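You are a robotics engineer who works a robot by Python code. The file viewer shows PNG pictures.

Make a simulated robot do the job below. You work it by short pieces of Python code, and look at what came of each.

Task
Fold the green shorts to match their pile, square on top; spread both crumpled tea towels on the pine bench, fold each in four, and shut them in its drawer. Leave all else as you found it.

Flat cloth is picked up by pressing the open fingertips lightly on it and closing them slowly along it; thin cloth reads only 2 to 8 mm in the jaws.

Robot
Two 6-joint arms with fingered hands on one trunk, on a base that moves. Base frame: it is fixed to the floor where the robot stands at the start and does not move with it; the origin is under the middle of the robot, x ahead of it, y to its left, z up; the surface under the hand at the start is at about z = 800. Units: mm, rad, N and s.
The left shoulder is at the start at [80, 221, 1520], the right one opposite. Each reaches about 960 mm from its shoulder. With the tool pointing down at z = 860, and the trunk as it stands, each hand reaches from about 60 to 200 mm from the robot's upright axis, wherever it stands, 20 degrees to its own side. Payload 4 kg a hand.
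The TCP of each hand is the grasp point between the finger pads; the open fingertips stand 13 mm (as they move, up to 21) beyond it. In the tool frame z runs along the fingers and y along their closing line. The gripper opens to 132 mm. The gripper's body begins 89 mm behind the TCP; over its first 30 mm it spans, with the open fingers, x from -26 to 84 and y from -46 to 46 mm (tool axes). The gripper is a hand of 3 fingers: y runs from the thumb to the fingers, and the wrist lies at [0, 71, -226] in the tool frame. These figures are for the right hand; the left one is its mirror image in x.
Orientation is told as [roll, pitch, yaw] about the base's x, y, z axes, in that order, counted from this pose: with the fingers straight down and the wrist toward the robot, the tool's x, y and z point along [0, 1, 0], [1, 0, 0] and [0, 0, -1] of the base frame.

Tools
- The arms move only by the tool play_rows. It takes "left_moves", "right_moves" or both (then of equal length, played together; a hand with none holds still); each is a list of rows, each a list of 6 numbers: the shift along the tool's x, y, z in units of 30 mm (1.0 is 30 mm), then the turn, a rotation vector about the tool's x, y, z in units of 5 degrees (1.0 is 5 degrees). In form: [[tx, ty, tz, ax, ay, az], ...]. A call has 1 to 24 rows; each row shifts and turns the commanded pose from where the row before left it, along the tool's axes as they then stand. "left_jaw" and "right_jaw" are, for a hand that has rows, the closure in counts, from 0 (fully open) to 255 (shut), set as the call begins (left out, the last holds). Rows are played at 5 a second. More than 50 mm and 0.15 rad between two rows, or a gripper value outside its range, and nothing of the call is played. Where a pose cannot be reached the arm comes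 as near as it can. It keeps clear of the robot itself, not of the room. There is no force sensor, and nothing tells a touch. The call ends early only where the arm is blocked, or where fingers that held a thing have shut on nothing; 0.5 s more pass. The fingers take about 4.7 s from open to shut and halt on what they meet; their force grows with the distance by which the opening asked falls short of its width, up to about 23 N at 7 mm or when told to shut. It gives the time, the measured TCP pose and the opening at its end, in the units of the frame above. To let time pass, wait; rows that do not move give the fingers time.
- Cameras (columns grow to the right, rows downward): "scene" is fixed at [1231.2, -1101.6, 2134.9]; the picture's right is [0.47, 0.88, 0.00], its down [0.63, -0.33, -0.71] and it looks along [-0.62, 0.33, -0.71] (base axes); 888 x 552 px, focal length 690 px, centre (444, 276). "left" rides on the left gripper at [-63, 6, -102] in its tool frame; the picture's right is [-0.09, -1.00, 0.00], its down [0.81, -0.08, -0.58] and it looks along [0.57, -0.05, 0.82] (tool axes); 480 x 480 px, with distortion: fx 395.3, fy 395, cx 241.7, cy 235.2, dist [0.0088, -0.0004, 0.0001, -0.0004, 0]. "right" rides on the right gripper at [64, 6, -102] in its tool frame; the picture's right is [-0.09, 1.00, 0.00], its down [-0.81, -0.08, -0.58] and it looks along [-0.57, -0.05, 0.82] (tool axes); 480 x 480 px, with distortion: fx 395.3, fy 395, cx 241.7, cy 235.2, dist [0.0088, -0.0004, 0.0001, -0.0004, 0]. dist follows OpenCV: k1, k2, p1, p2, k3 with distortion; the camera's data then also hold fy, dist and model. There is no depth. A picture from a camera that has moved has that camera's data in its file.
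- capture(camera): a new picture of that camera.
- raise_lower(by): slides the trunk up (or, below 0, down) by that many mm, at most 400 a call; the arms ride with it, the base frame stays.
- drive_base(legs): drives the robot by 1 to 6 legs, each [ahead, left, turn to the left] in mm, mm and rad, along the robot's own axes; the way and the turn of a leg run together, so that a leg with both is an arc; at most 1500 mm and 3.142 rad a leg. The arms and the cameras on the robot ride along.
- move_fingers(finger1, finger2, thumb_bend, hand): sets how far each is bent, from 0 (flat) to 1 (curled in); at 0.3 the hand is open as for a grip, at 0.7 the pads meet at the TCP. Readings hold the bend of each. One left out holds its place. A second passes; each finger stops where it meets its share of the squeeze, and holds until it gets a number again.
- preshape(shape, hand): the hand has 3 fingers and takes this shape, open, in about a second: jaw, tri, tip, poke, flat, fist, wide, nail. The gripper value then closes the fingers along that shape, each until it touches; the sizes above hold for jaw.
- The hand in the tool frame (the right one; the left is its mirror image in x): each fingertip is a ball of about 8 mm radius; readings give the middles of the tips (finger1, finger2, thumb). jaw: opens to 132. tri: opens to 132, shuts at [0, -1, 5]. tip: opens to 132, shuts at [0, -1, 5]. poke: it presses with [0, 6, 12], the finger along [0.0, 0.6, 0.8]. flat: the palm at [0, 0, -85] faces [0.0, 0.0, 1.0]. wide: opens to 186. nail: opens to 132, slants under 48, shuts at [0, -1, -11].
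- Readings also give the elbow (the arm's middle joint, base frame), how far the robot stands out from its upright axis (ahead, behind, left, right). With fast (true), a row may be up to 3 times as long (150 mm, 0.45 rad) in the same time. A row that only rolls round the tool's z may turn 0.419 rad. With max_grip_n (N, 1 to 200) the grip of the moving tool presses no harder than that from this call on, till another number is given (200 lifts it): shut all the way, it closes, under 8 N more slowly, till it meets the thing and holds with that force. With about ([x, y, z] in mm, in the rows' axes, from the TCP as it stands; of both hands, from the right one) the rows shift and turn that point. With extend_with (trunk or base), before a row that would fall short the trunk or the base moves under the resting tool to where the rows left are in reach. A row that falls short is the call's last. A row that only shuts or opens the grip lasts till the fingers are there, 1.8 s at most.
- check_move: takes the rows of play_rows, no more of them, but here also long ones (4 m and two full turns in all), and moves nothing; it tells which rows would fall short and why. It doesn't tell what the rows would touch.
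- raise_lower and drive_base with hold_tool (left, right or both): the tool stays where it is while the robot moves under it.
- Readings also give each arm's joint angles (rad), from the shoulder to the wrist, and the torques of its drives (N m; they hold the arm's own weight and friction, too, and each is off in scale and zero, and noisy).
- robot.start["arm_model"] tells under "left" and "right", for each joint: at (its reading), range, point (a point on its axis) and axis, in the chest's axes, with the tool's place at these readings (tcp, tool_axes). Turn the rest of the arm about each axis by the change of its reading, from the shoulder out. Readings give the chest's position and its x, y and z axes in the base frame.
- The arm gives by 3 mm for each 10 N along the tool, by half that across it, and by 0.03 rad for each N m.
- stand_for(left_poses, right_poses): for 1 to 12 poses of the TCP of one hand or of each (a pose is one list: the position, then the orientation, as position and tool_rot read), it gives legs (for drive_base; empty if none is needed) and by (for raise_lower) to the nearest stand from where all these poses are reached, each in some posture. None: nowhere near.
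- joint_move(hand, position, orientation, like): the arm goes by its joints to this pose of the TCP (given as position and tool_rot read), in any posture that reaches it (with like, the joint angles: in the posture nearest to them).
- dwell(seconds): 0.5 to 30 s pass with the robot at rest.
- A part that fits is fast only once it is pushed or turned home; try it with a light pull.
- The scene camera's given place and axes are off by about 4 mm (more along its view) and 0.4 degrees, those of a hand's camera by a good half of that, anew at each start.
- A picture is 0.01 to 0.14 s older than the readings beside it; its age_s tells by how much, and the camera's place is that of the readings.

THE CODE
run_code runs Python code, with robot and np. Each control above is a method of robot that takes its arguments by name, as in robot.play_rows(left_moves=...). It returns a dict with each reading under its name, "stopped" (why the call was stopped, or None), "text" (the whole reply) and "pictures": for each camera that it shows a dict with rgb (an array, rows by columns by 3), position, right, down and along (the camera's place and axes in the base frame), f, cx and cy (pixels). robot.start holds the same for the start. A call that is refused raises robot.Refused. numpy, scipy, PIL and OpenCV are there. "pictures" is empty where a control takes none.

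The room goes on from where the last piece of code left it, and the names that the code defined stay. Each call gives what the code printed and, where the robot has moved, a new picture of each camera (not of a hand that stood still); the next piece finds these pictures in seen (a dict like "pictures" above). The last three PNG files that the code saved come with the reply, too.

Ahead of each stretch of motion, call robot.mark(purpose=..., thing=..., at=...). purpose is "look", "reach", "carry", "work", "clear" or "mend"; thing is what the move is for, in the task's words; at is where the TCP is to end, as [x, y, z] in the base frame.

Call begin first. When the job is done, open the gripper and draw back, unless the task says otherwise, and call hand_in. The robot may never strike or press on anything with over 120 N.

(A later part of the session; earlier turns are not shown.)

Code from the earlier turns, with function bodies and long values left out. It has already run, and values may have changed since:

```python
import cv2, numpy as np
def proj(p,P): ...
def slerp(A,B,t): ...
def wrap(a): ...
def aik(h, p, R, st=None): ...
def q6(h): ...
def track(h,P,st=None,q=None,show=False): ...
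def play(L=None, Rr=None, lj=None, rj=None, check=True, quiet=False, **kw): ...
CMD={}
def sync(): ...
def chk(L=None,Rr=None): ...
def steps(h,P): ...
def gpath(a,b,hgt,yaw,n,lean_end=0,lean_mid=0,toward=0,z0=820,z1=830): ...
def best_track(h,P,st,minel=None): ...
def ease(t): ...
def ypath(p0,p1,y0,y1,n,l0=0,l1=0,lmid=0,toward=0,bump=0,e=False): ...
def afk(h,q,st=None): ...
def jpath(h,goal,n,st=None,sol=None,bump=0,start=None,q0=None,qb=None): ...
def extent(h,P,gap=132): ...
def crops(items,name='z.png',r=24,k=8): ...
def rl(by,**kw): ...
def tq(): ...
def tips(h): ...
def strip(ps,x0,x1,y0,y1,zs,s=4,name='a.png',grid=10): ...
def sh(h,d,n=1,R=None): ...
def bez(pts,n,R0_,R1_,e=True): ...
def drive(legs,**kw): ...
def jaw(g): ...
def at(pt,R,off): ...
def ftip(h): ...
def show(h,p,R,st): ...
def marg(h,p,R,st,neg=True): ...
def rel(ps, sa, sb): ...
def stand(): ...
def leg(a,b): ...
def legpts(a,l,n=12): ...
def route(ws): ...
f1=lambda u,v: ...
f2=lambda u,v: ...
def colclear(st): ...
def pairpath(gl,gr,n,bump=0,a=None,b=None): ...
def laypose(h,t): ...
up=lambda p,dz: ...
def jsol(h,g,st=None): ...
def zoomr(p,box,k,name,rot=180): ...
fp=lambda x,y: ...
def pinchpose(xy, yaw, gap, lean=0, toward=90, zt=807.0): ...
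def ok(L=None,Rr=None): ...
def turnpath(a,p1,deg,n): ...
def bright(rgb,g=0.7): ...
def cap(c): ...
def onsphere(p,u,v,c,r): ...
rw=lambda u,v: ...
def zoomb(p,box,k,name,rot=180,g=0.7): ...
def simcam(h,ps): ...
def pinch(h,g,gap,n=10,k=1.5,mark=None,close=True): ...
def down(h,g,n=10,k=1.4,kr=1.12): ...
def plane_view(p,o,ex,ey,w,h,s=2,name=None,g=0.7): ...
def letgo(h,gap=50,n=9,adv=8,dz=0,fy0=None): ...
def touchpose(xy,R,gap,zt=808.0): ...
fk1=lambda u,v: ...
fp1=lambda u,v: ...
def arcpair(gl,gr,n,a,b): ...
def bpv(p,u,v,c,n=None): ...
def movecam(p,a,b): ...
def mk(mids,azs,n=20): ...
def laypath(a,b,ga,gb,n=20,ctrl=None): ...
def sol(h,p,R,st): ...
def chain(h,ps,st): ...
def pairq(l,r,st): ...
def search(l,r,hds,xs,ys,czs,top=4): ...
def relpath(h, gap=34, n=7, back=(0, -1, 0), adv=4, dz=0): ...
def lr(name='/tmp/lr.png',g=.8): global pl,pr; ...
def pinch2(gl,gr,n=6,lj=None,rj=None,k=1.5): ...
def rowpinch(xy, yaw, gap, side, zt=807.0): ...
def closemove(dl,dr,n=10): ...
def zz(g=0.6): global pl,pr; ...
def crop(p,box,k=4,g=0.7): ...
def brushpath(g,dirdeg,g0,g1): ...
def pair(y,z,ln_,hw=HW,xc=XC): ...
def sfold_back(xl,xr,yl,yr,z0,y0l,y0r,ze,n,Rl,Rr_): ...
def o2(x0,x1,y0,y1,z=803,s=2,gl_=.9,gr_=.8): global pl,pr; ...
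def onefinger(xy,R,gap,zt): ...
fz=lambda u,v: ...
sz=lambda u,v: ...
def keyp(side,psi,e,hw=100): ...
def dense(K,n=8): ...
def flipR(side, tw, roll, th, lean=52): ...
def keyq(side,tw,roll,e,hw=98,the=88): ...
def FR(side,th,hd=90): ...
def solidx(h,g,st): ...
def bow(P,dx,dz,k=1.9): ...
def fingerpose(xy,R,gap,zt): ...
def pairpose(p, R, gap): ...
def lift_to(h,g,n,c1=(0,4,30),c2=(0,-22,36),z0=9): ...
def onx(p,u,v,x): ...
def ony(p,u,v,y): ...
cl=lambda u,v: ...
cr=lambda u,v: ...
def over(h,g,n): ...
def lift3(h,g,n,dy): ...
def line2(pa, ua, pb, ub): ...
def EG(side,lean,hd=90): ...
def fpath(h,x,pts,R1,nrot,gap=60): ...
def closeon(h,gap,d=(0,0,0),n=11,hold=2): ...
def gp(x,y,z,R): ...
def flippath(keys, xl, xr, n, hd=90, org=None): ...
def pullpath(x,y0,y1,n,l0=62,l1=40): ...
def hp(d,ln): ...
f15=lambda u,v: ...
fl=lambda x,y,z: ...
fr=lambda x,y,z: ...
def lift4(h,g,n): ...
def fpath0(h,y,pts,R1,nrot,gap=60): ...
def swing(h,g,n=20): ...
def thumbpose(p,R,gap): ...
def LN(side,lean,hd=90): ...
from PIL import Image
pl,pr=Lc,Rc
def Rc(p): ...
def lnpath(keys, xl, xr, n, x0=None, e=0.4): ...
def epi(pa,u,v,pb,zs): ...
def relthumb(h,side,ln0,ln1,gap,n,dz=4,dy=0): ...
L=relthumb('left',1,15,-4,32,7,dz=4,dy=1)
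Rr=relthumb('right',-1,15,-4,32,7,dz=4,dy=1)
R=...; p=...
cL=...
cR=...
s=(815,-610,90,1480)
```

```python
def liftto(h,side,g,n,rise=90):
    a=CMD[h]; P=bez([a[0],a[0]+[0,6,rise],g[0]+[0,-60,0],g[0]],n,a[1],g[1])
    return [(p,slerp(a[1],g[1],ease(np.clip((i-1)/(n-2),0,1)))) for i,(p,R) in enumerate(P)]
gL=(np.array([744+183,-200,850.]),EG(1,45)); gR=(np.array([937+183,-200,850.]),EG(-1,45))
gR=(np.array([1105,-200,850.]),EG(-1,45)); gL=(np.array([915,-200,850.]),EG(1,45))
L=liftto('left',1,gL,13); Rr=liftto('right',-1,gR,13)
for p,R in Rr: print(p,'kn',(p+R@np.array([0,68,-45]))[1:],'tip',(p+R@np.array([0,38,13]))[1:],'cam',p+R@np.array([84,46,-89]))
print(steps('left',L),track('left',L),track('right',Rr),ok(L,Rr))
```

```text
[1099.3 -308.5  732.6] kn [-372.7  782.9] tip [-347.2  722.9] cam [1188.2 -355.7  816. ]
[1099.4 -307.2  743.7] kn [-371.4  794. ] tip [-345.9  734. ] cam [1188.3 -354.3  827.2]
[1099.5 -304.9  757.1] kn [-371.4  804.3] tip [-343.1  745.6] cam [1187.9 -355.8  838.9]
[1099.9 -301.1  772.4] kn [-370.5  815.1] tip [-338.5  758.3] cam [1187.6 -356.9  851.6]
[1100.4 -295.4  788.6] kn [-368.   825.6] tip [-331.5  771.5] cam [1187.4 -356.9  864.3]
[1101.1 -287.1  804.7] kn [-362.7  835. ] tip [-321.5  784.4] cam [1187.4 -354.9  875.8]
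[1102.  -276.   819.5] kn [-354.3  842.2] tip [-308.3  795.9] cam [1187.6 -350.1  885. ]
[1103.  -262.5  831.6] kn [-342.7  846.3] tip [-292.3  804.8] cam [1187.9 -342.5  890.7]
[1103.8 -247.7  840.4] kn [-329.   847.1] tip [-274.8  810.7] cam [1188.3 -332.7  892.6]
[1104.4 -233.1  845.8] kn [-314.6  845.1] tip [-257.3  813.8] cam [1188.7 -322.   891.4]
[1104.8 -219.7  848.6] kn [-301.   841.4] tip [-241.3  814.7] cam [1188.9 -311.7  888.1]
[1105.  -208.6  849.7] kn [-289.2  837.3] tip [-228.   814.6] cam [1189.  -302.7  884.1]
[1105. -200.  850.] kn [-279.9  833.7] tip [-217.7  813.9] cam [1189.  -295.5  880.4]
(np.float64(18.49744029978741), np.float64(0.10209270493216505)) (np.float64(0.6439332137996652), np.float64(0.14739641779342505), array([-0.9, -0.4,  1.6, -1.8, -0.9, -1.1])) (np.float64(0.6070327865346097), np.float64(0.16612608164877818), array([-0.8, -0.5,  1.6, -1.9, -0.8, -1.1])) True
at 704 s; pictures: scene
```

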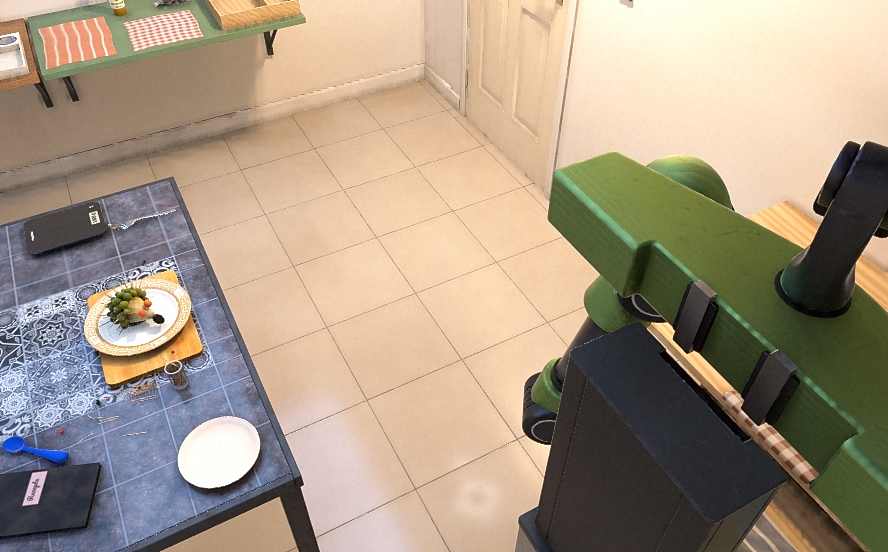

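```python
robot.mark(purpose='reach',thing='folded checked tea towel',at=[744,-70,790])
r=play(L,Rr,lj=jaw(60),rj=jaw(60))
o2(840,1160,-380,-60,z=698,s=2.5)
import shutil; shutil.copy('/tmp/o.png','o1.png'); plA,prA=pl,pr
legs=route([(818,-597,90)])
drive(legs)
lr('lr.png'); o2(660,1020,-200,120,z=806,s=2.4)
```

```text
left [ 916.3 -200.8  851. ] [  0.   44.8 -89.8] gap 59.9 q [-0.88, -0.43, 0.0, 1.62, -1.76, -0.91, -1.16]
right [1106.  -200.8  850.4] [  0.1  44.9 -90.1] gap 59.7 q [-0.77, -0.48, 0.0, 1.64, -1.85, -0.81, -1.09]
base [998.2, -609.5, 1.569] chest [996.3, -605.0, 1480.5] t 707.5
left err [ 1.3 -0.8  1. ] ang 0.005
right err [ 1.  -0.8  0.4] ang 0.004
[ 10.6 178.3   0. ] clear 106 ymin -607
left [ 737.8 -189.8  850.6] [  0.   44.8 -89.6] gap 59.9 q [-0.88, -0.43, 0.0, 1.62, -1.76, -0.91, -1.15]
right [ 927.9 -189.1  850.2] [ -0.3  45.1 -90.1] gap 59.7 q [-0.77, -0.48, 0.0, 1.64, -1.86, -0.81, -1.08]
base [822.1, -594.8, 1.569] chest [819.9, -593.7, 1480.5] t 709.9
at 710 s; pictures: scene, right, left, o1.png, lr.png, o.png
```

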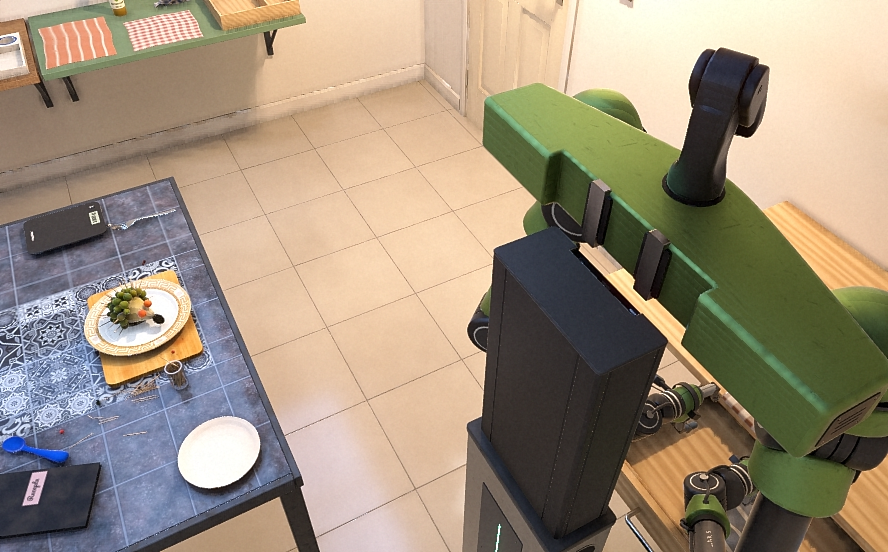

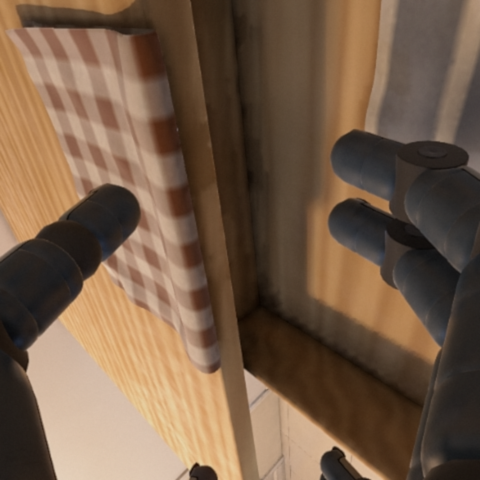

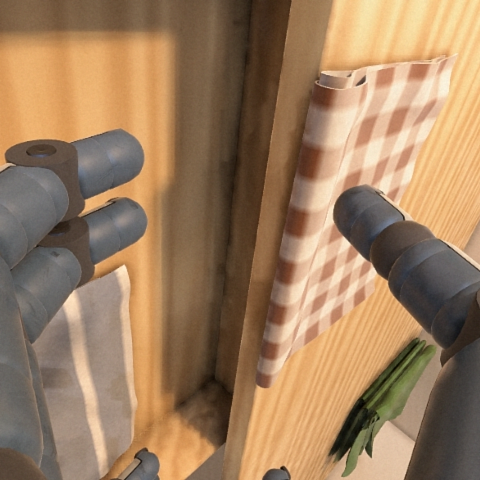

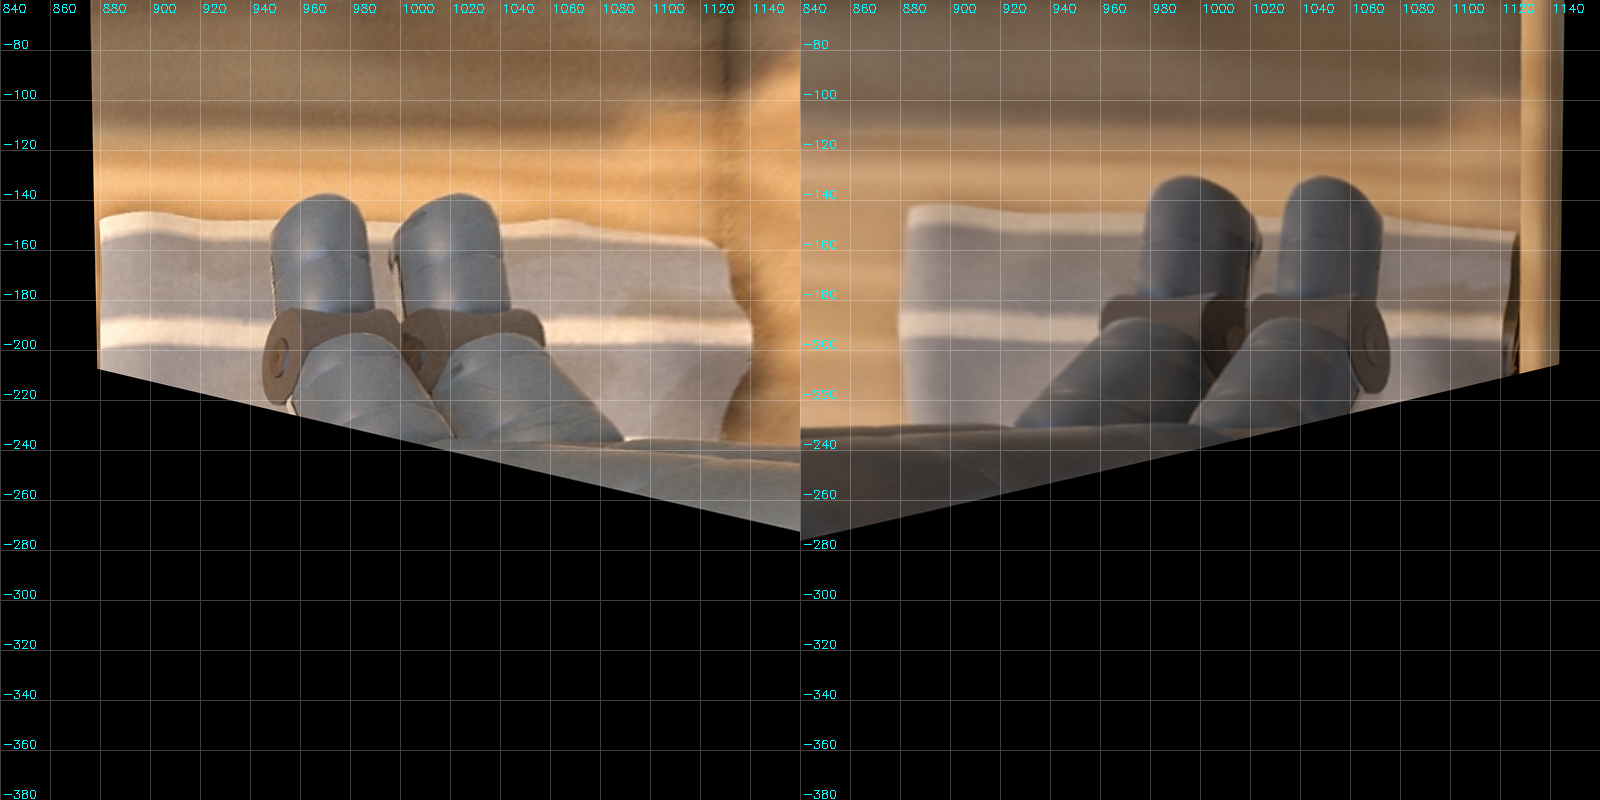

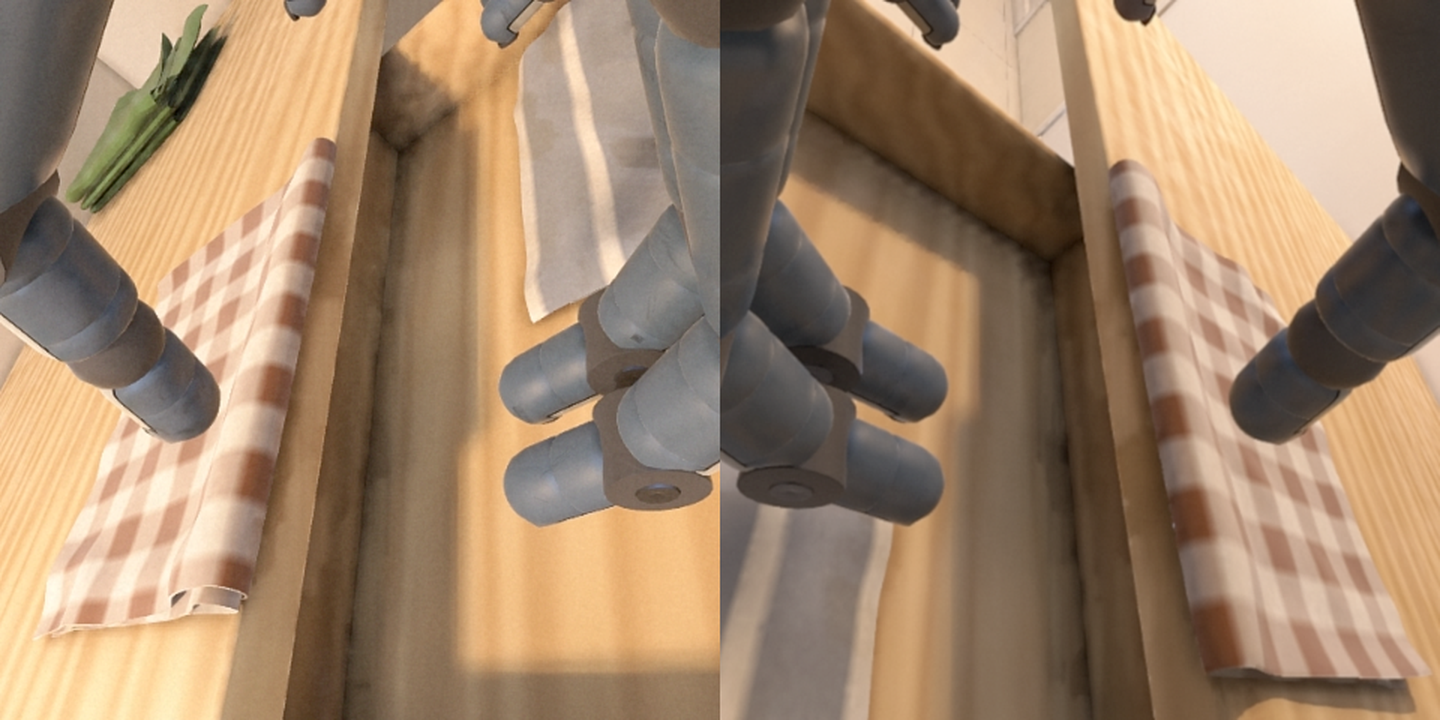

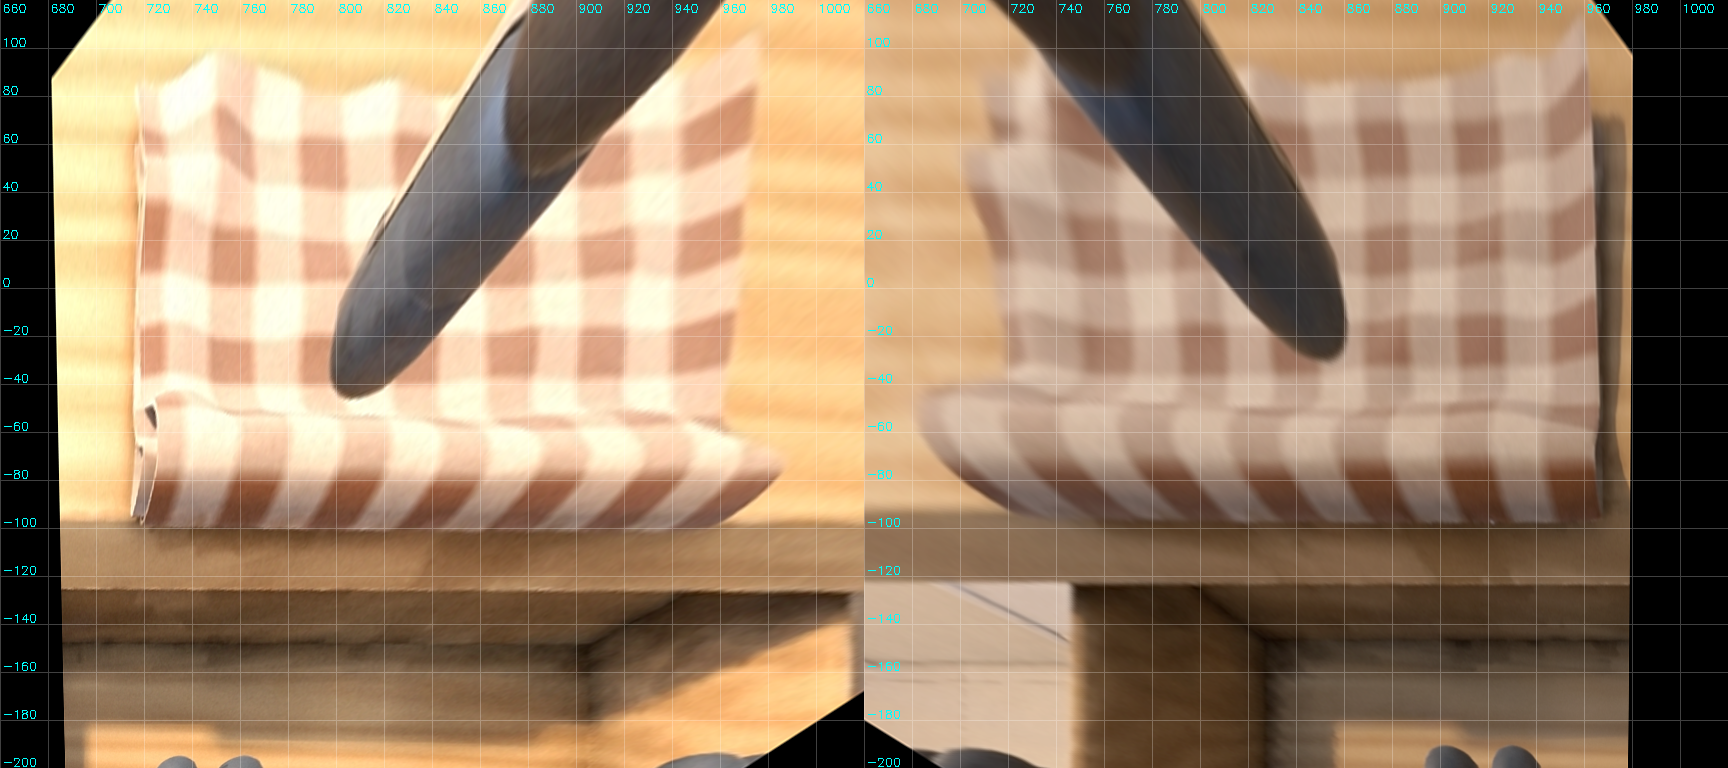

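```python
RL,RR=EG(1,58),EG(-1,58)
print(tips('left')[2],tips('right')[2])
tp=[(-150,869),(-134,859),(-116,849),(-98,841),(-80,835),(-64,829),(-53,822),(-47,816),(-45,812.5)]
dr=[(-48,812.3),(-54,812.3),(-60,812.3),(-66,812.3),(-71,812.3),(-73,812.3),(-73,817),(-72,824),(-69,830),(-66,834)]
def tpath(h,x,pts,R1,nrot):
    p,R0_=CMD[h]; x0=p[0]
    return [thumbpose((x0+(x-x0)*min(1,(i+1)/nrot),y,z),slerp(R0_,R1,min(1,(i+1)/nrot)),60) for i,(y,z) in enumerate(pts)]
L=tpath('left',744,tp+dr,RL,5); Rr=tpath('right',938,tp+dr,RR,5)
print([(p+R@np.array([0,37.5,5.4]))[1:].round().tolist() for p,R in L])
print(steps('left',L),track('left',L),track('right',Rr))
if ok(L,Rr):
    robot.mark(purpose='work',thing='folded checked tea towel',at=[float(v) for v in L[-5][0]])
    play(L,Rr); print(tips('left'),tips('right')); lr('lr.png')
```

```text
[ 737.1 -159.9  875.2] [ 928.1 -159.5  875.1]
[[-201.0, 812.0], [-182.0, 800.0], [-161.0, 788.0], [-140.0, 778.0], [-119.0, 770.0], [-103.0, 764.0], [-92.0, 757.0], [-86.0, 751.0], [-84.0, 747.0], [-87.0, 747.0], [-93.0, 747.0], [-99.0, 747.0], [-105.0, 747.0], [-110.0, 747.0], [-112.0, 747.0], [-112.0, 752.0], [-111.0, 759.0], [-108.0, 765.0], [-105.0, 769.0]]
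(np.float64(22.34439847704506), np.float64(0.04607815744310339)) (np.float64(0.30472014198498754), np.float64(0.13470646682186205), array([-0.6, -0.1,  1. , -2.4, -1. , -0.6])) (np.float64(0.2524476310971253), np.float64(0.14148963633737077), array([-0.5, -0.2,  1.1, -2.5, -0.9, -0.5]))
left [744.  -89.7 803. ] [ -0.4  57.9 -90.3] gap 59.7 q [-0.64, -0.11, 0.0, 1.02, -2.36, -1.0, -0.6]
right [938.2 -90.  803.1] [  0.3  57.6 -89.7] gap 60.2 q [-0.48, -0.17, 0.0, 1.08, -2.52, -0.92, -0.48]
base [822.1, -594.8, 1.569] chest [819.2, -592.7, 1480.5] t 714.4
left err [ 0.   0.3 -0.6] ang 0.004
right err [ 0.2  0.  -0.5] ang 0.008
[[ 732.  -105.5  768.6]
 [ 756.3 -105.6  768.3]
 [ 743.6  -66.2  833.8]] [[ 950.  -106.6  768.4]
 [ 927.  -106.7  768. ]
 [ 938.3  -66.5  833.8]]
at 714 s; pictures: scene, right, left, lr.png
```

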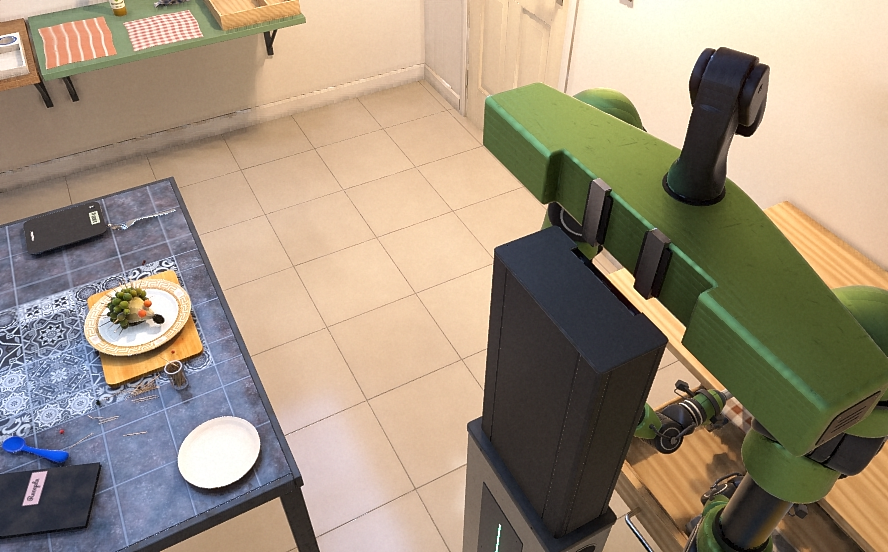

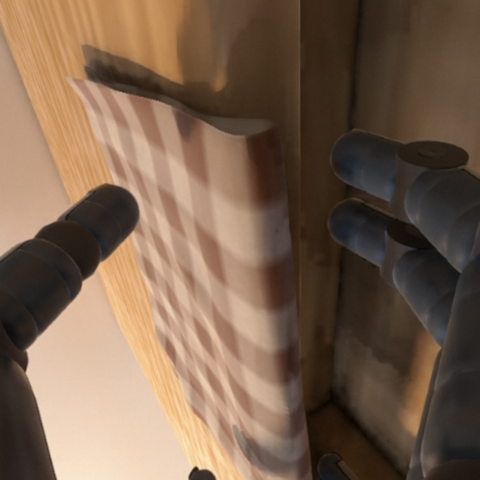

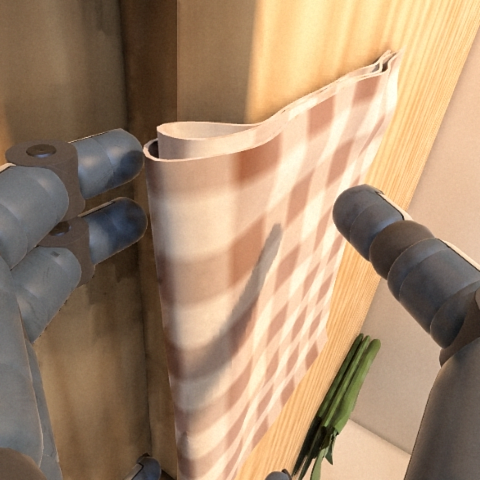

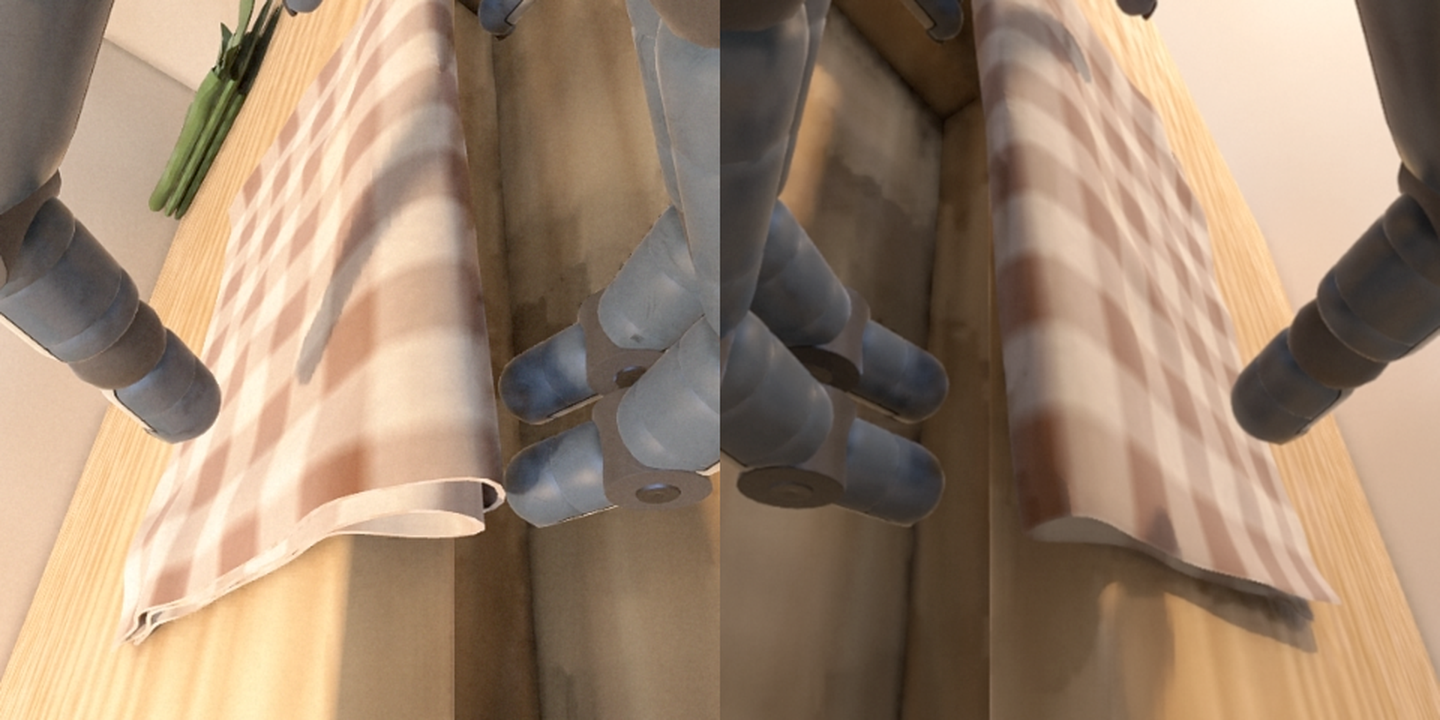

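```python
print(pl['position'],pr['position'])
for x in (716,720):
    print(x,[onx(pl,u,v,x).round().tolist() for u,v in((144,149),(158,127),(178,121),(245,125),(200,158),(247,148),(290,115),(390,50))])
for x in (963,967):
    print(x,[onx(pr,u,v,x).round().tolist() for u,v in((274,124),(262,119),(245,135),(210,120),(180,108),(68,77))])
o2(680,1000,-160,100,z=803,s=2.6)
```

```text
[ 680.8 -179.5  852.7] [1001.3 -179.   852.2]
716 [[716.0, -121.0, 795.0], [716.0, -109.0, 788.0], [716.0, -102.0, 789.0], [716.0, -92.0, 802.0], [716.0, -116.0, 806.0], [716.0, -104.0, 811.0], [716.0, -75.0, 807.0], [716.0, 79.0, 796.0]]
720 [[720.0, -114.0, 788.0], [720.0, -101.0, 781.0], [720.0, -93.0, 781.0], [720.0, -82.0, 797.0], [720.0, -109.0, 801.0], [720.0, -96.0, 806.0], [720.0, -63.0, 802.0], [720.0, 109.0, 789.0]]
963 [[963.0, -92.0, 790.0], [963.0, -86.0, 790.0], [963.0, -93.0, 800.0], [963.0, -75.0, 801.0], [963.0, -57.0, 803.0], [963.0, 29.0, 820.0]]
967 [[967.0, -101.0, 797.0], [967.0, -95.0, 797.0], [967.0, -102.0, 806.0], [967.0, -86.0, 807.0], [967.0, -70.0, 808.0], [967.0, 7.0, 823.0]]
at 714 s; pictures: o.png
```

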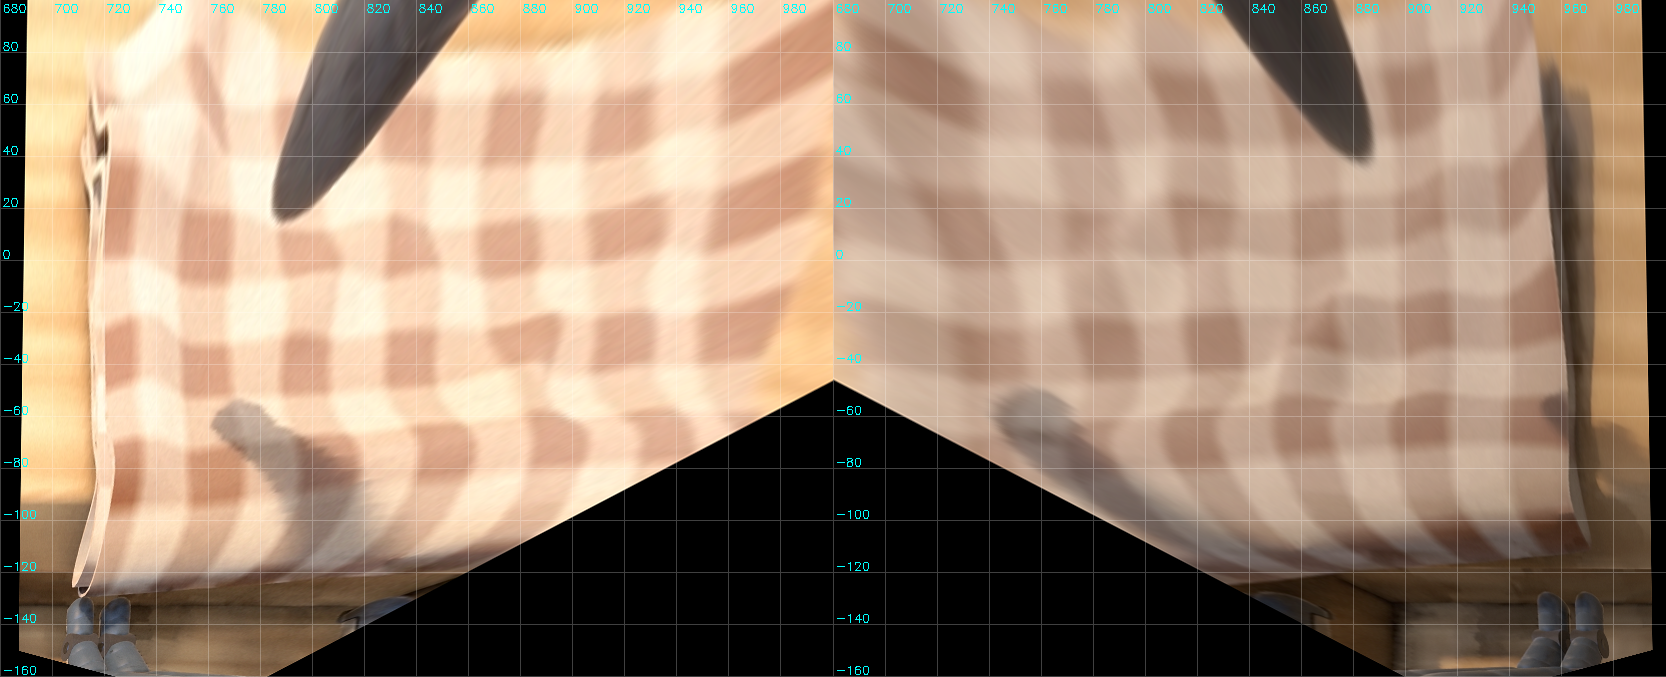

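```python
pts=[(-60,828),(-55,821),(-53,815),(-53,811.3),(-56,811.1),(-61,811.1),(-66,811.1),(-71,811.1),(-73,811.1),(-73,816),(-72,823),(-69,830),(-66,834)]
Rr=tpath('right',936,pts,RR,3)
if ok(None,Rr):
    robot.mark(purpose='mend',thing='folded checked tea towel',at=[float(v) for v in Rr[-5][0]])
    play(None,Rr); print(tips('right')); lr('lr.png'); o2(680,1000,-160,100,z=803,s=2.6)
```

```text
left [743.5 -89.7 803.3] [ -0.3  58.  -90.2] gap 59.7 q [-0.64, -0.11, 0.0, 1.02, -2.36, -1.0, -0.6]
right [935.6 -89.8 803.2] [  0.3  57.6 -89.8] gap 59.7 q [-0.49, -0.17, 0.0, 1.08, -2.51, -0.92, -0.49]
base [822.1, -594.8, 1.569] chest [819.1, -592.7, 1480.5] t 717.6
right err [-0.4  0.2 -0.4] ang 0.008
[[ 947.4 -106.4  768.5]
 [ 924.4 -106.5  768.1]
 [ 935.7  -66.3  833.9]]
at 718 s; pictures: scene, lr.png, o.png
```

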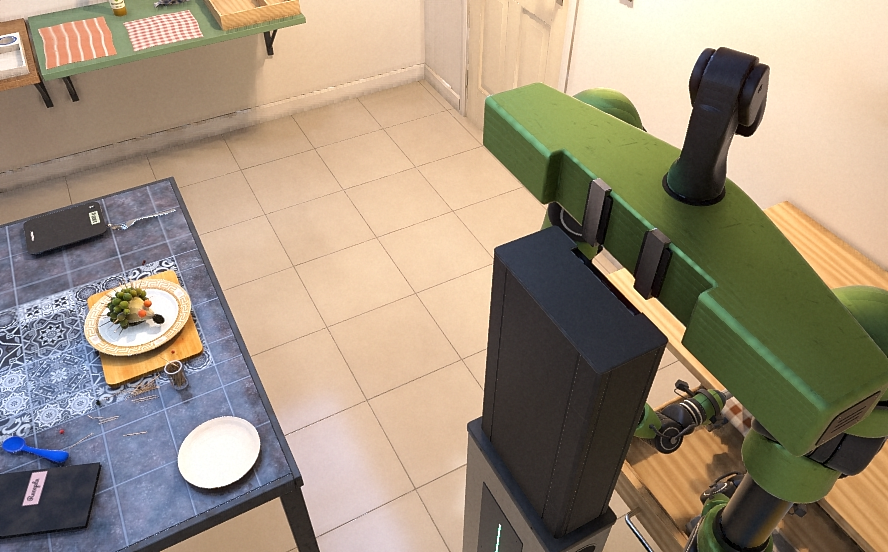

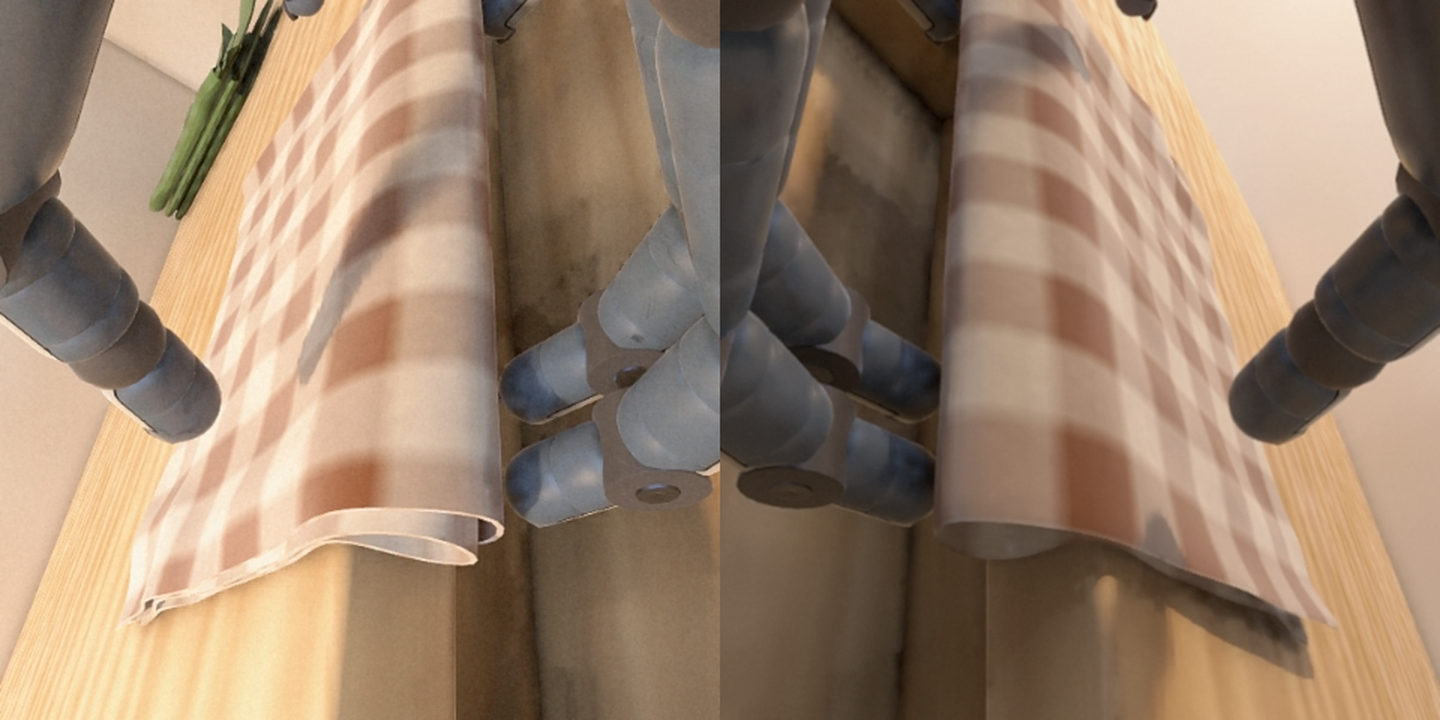

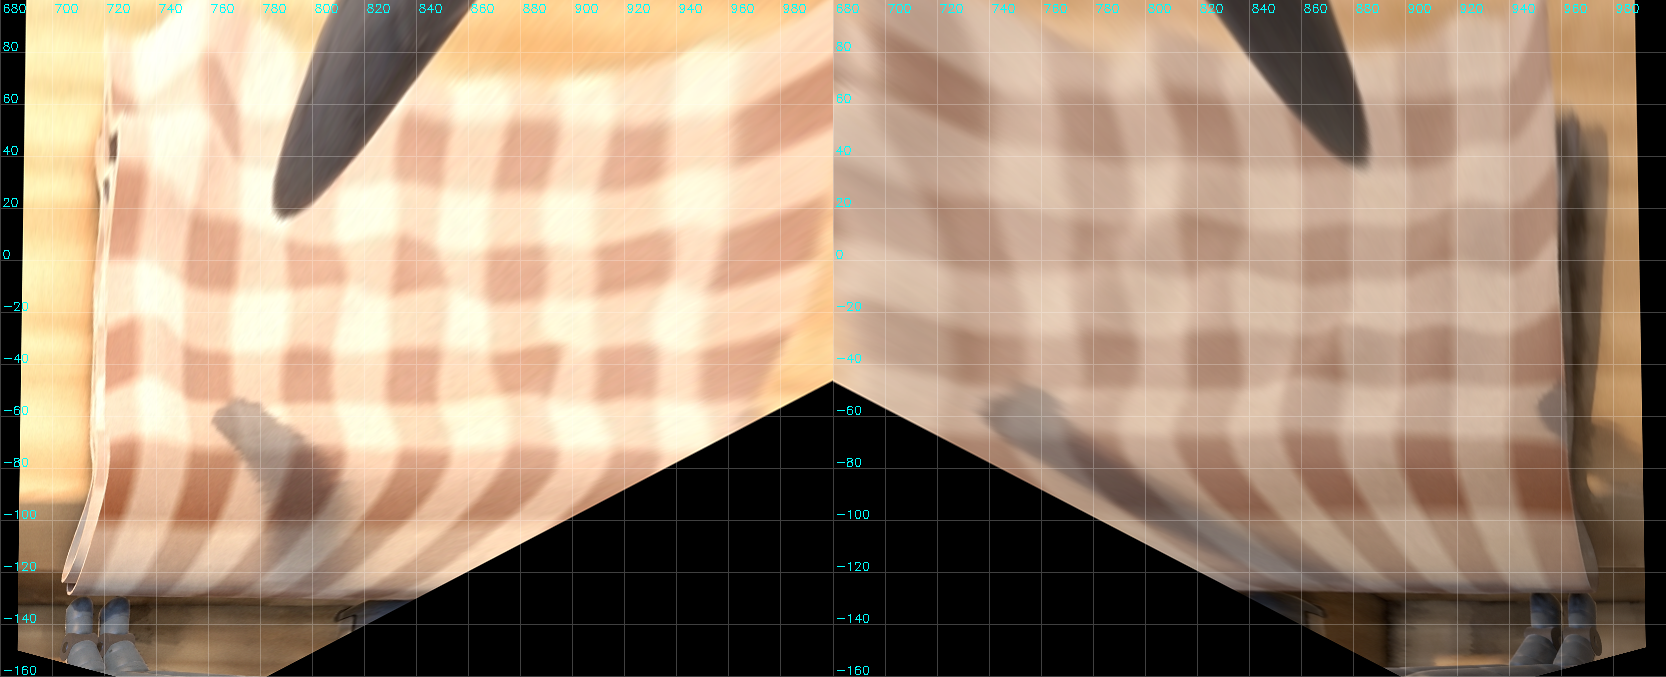

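```python
pts=[(-100,769),(-98.5,773),(-99,779),(-101,786),(-102.5,792),(-103,796)]
L=fpath('left',742,pts,RL,4); Rr=fpath('right',936,[(y+1,z) for y,z in pts],RR,4)
if ok(L,Rr):
    robot.mark(purpose='reach',thing='folded checked tea towel',at=[float(v) for v in L[-1][0]])
    play(L,Rr); print(tips('left'),tips('right')); lr('lr.png')
```

```text
left [741.5 -87.3 830.5] [ -0.3  58.  -90.2] gap 59.7 q [-0.63, -0.17, 0.0, 1.18, -2.32, -0.92, -0.68]
right [935.5 -86.  830.3] [  0.3  57.7 -89.8] gap 59.7 q [-0.48, -0.22, 0.0, 1.23, -2.47, -0.84, -0.56]
base [822.1, -594.8, 1.569] chest [819.1, -592.8, 1480.5] t 720.1
left err [-0.5  0.4 -0.2] ang 0.003
right err [-0.5  0.7 -0.4] ang 0.006
[[ 729.5 -103.1  796.1]
 [ 753.8 -103.2  795.8]
 [ 741.1  -63.8  861.3]] [[ 947.3 -102.5  795.6]
 [ 924.3 -102.6  795.2]
 [ 935.6  -62.6  861. ]]
at 720 s; pictures: scene, right, left, lr.png
```

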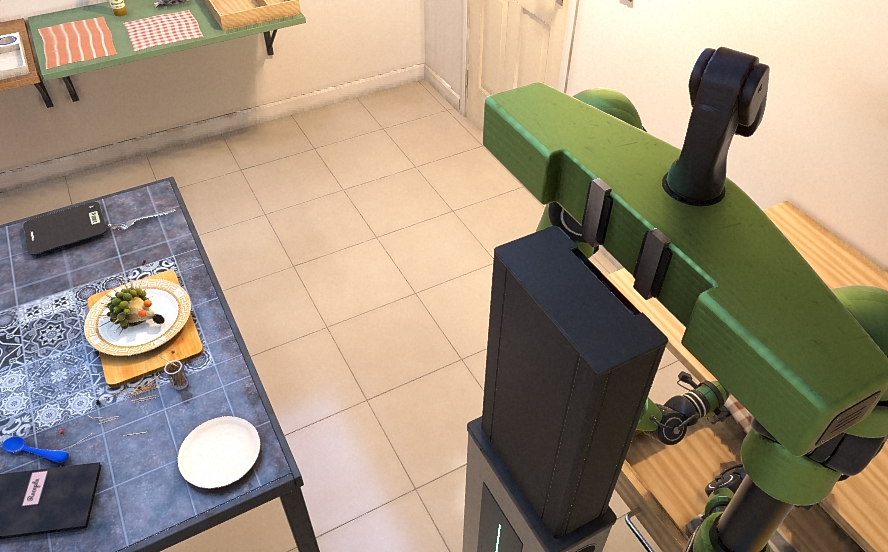

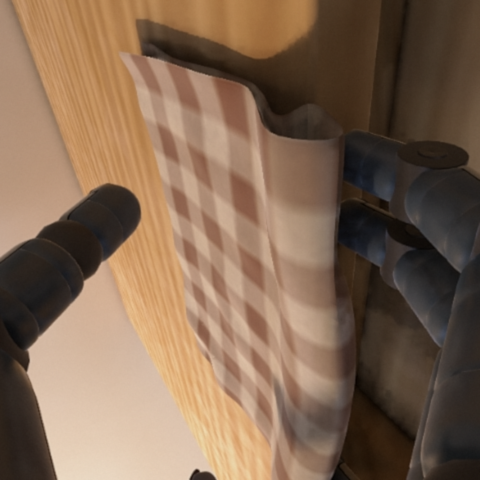

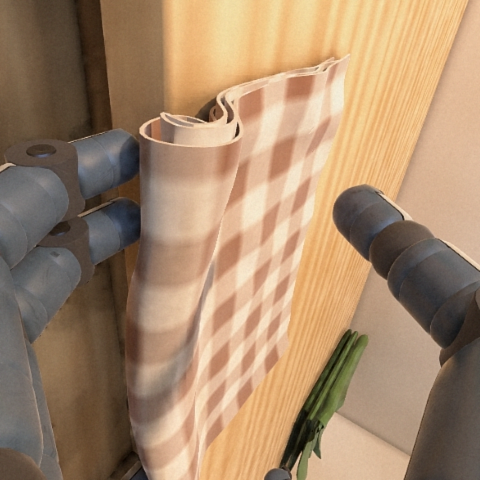

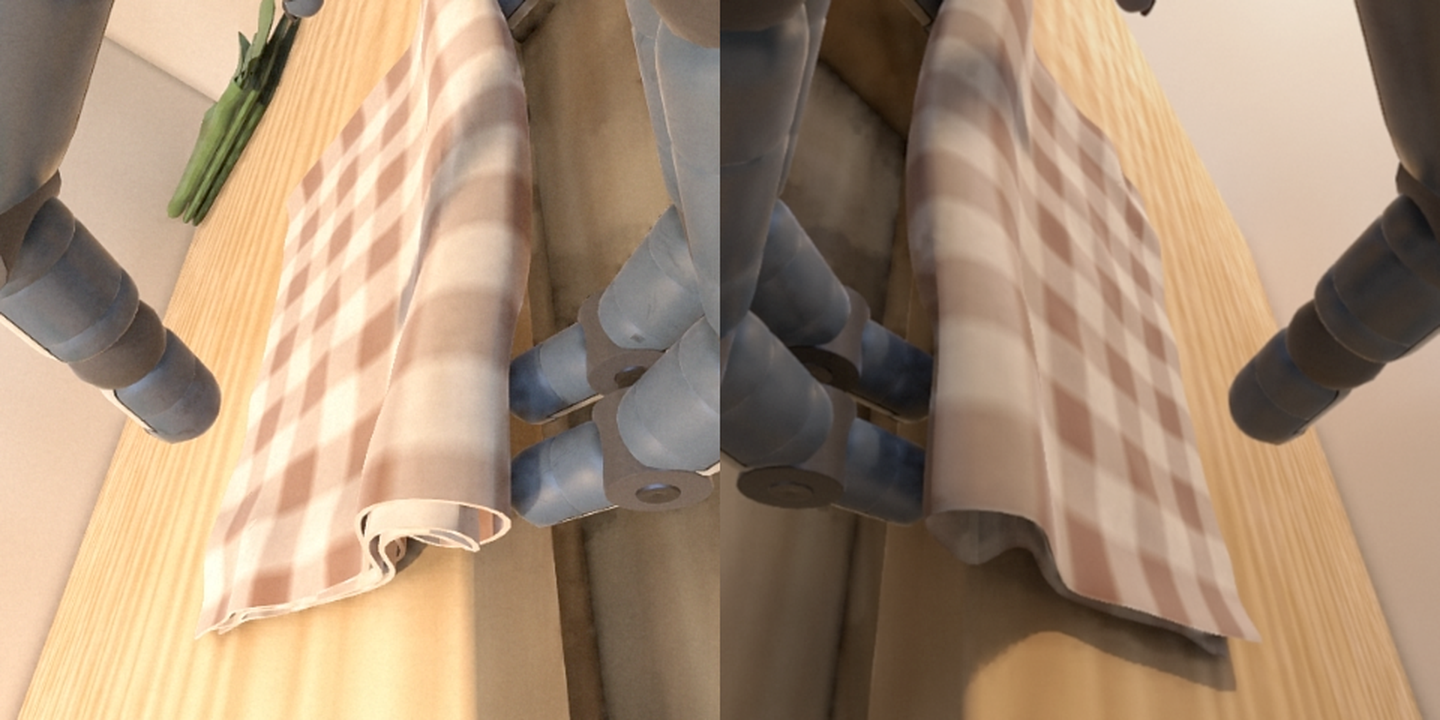

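```python
Image.fromarray(np.hstack([crop(pl,(90,60,290,260),4,0.8),crop(pr,(220,60,420,260),4,0.55)])).save('c.png')
for x in (711,714):
    print(x,[onx(pl,u,v,x).round().tolist() for u,v in((140,133),(161,114),(160,143),(200,146),(240,135),(228,100),(215,100),(190,120))])
for x in (963,967):
    print(x,[onx(pr,u,v,x).round().tolist() for u,v in((342,131),(330,140),(300,138),(265,125),(250,85),(310,104),(275,113))])
print('tips in L',proj(pl,tips('left')),'in R',proj(pr,tips('right')))
```

```text
711 [[711.0, -117.0, 820.0], [711.0, -104.0, 815.0], [711.0, -118.0, 827.0], [711.0, -114.0, 833.0], [711.0, -102.0, 836.0], [711.0, -82.0, 819.0], [711.0, -85.0, 817.0], [711.0, -103.0, 822.0]]
714 [[714.0, -112.0, 814.0], [714.0, -98.0, 809.0], [714.0, -113.0, 822.0], [714.0, -108.0, 829.0], [714.0, -95.0, 832.0], [714.0, -73.0, 814.0], [714.0, -76.0, 811.0], [714.0, -96.0, 817.0]]
963 [[963.0, -110.0, 814.0], [963.0, -112.0, 819.0], [963.0, -106.0, 823.0], [963.0, -93.0, 824.0], [963.0, -58.0, 805.0], [963.0, -89.0, 805.0], [963.0, -87.0, 817.0]]
967 [[967.0, -117.0, 821.0], [967.0, -119.0, 826.0], [967.0, -114.0, 830.0], [967.0, -102.0, 830.0], [967.0, -71.0, 814.0], [967.0, -98.0, 814.0], [967.0, -97.0, 824.0]]
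tips in L [[117.  160.1]
 [122.9 228.7]
 [363.3 216.1]] in R [[367.6 160.5]
 [362.  225.9]
 [117.7 216.9]]
at 720 s; pictures: c.png
```

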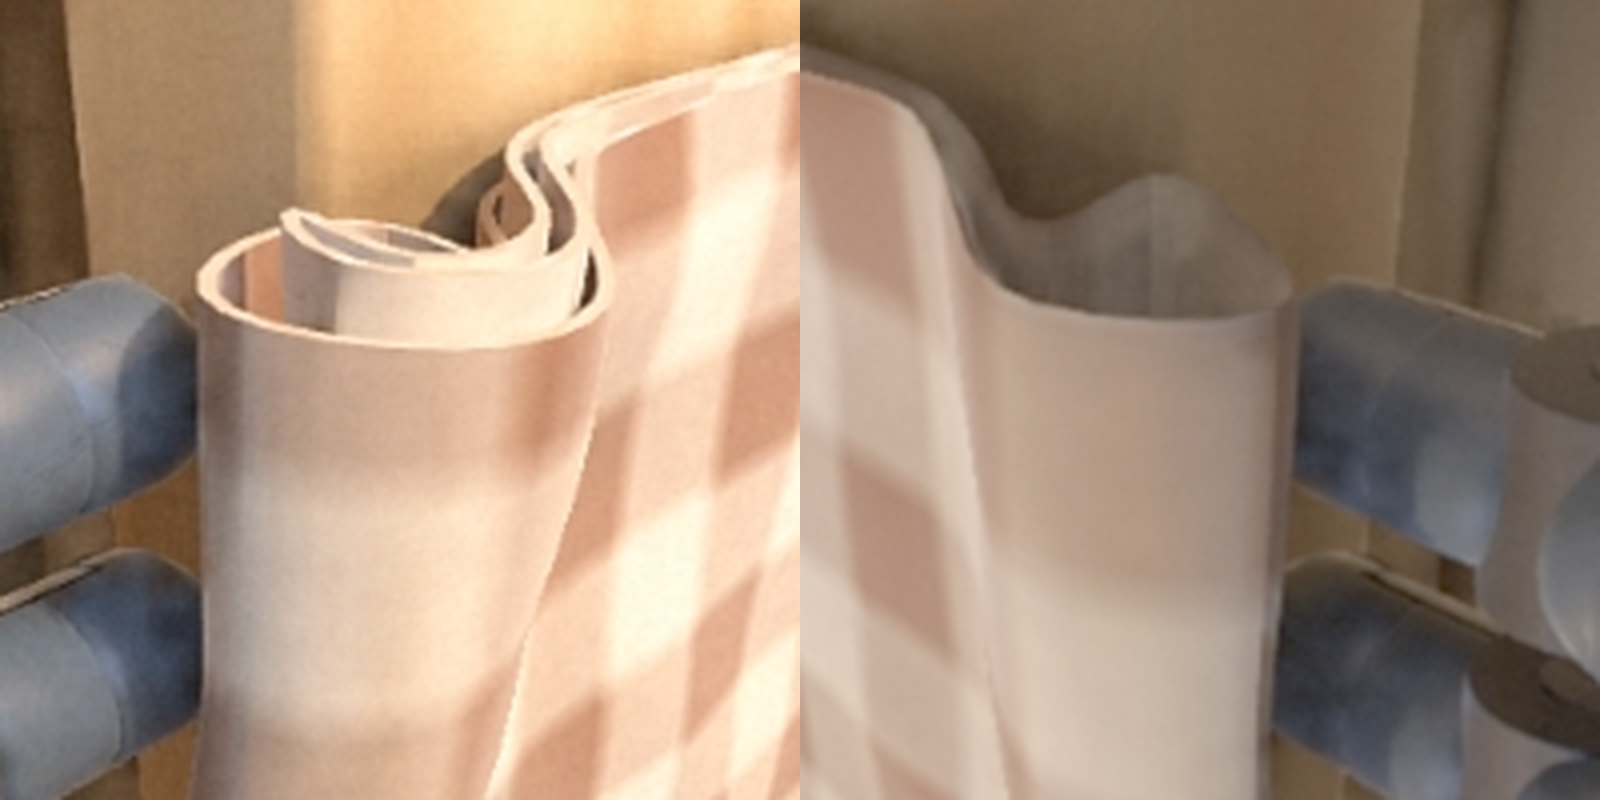

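```python
def closepart(h,dg,d,n):
    p,R=CMD[h]; y=R[:,1]
    return [(p+y*(dg/2)*(i+1)/n+np.array(d,float)*min(1,(i+1)/(n*0.8)),R) for i in range(n)]
L=closepart('left',28,(0,-11,0),6); Rr=closepart('right',28,(0,-10,0),6)
play(L,Rr,lj=jaw(32),rj=jaw(32)); print(tips('left'),tips('right')); lr('lr.png')
Image.fromarray(np.hstack([crop(pl,(110,60,340,290),4,0.8),crop(pr,(150,60,380,290),4,0.55)])).save('c.png')
```

```text
left [ 741.2 -105.2  818.5] [ -0.3  58.  -90.2] gap 31.1 q [-0.67, -0.18, 0.0, 1.14, -2.3, -0.98, -0.67]
right [ 935.6 -103.5  819.6] [  0.4  57.7 -89.7] gap 33.2 q [-0.52, -0.23, 0.0, 1.2, -2.45, -0.89, -0.56]
base [822.1, -594.8, 1.569] chest [819.1, -592.9, 1480.5] t 721.7
left err [-0.8  0.9 -0.3] ang 0.003
right err [-0.4  0.6  0.8] ang 0.006
[[ 729.8 -113.5  796.4]
 [ 753.  -114.2  795.8]
 [ 741.1  -87.6  837.1]] [[ 947.8 -112.4  797. ]
 [ 923.9 -112.3  796.7]
 [ 935.   -87.1  838.2]]
at 722 s; pictures: scene, right, left, lr.png, c.png
```

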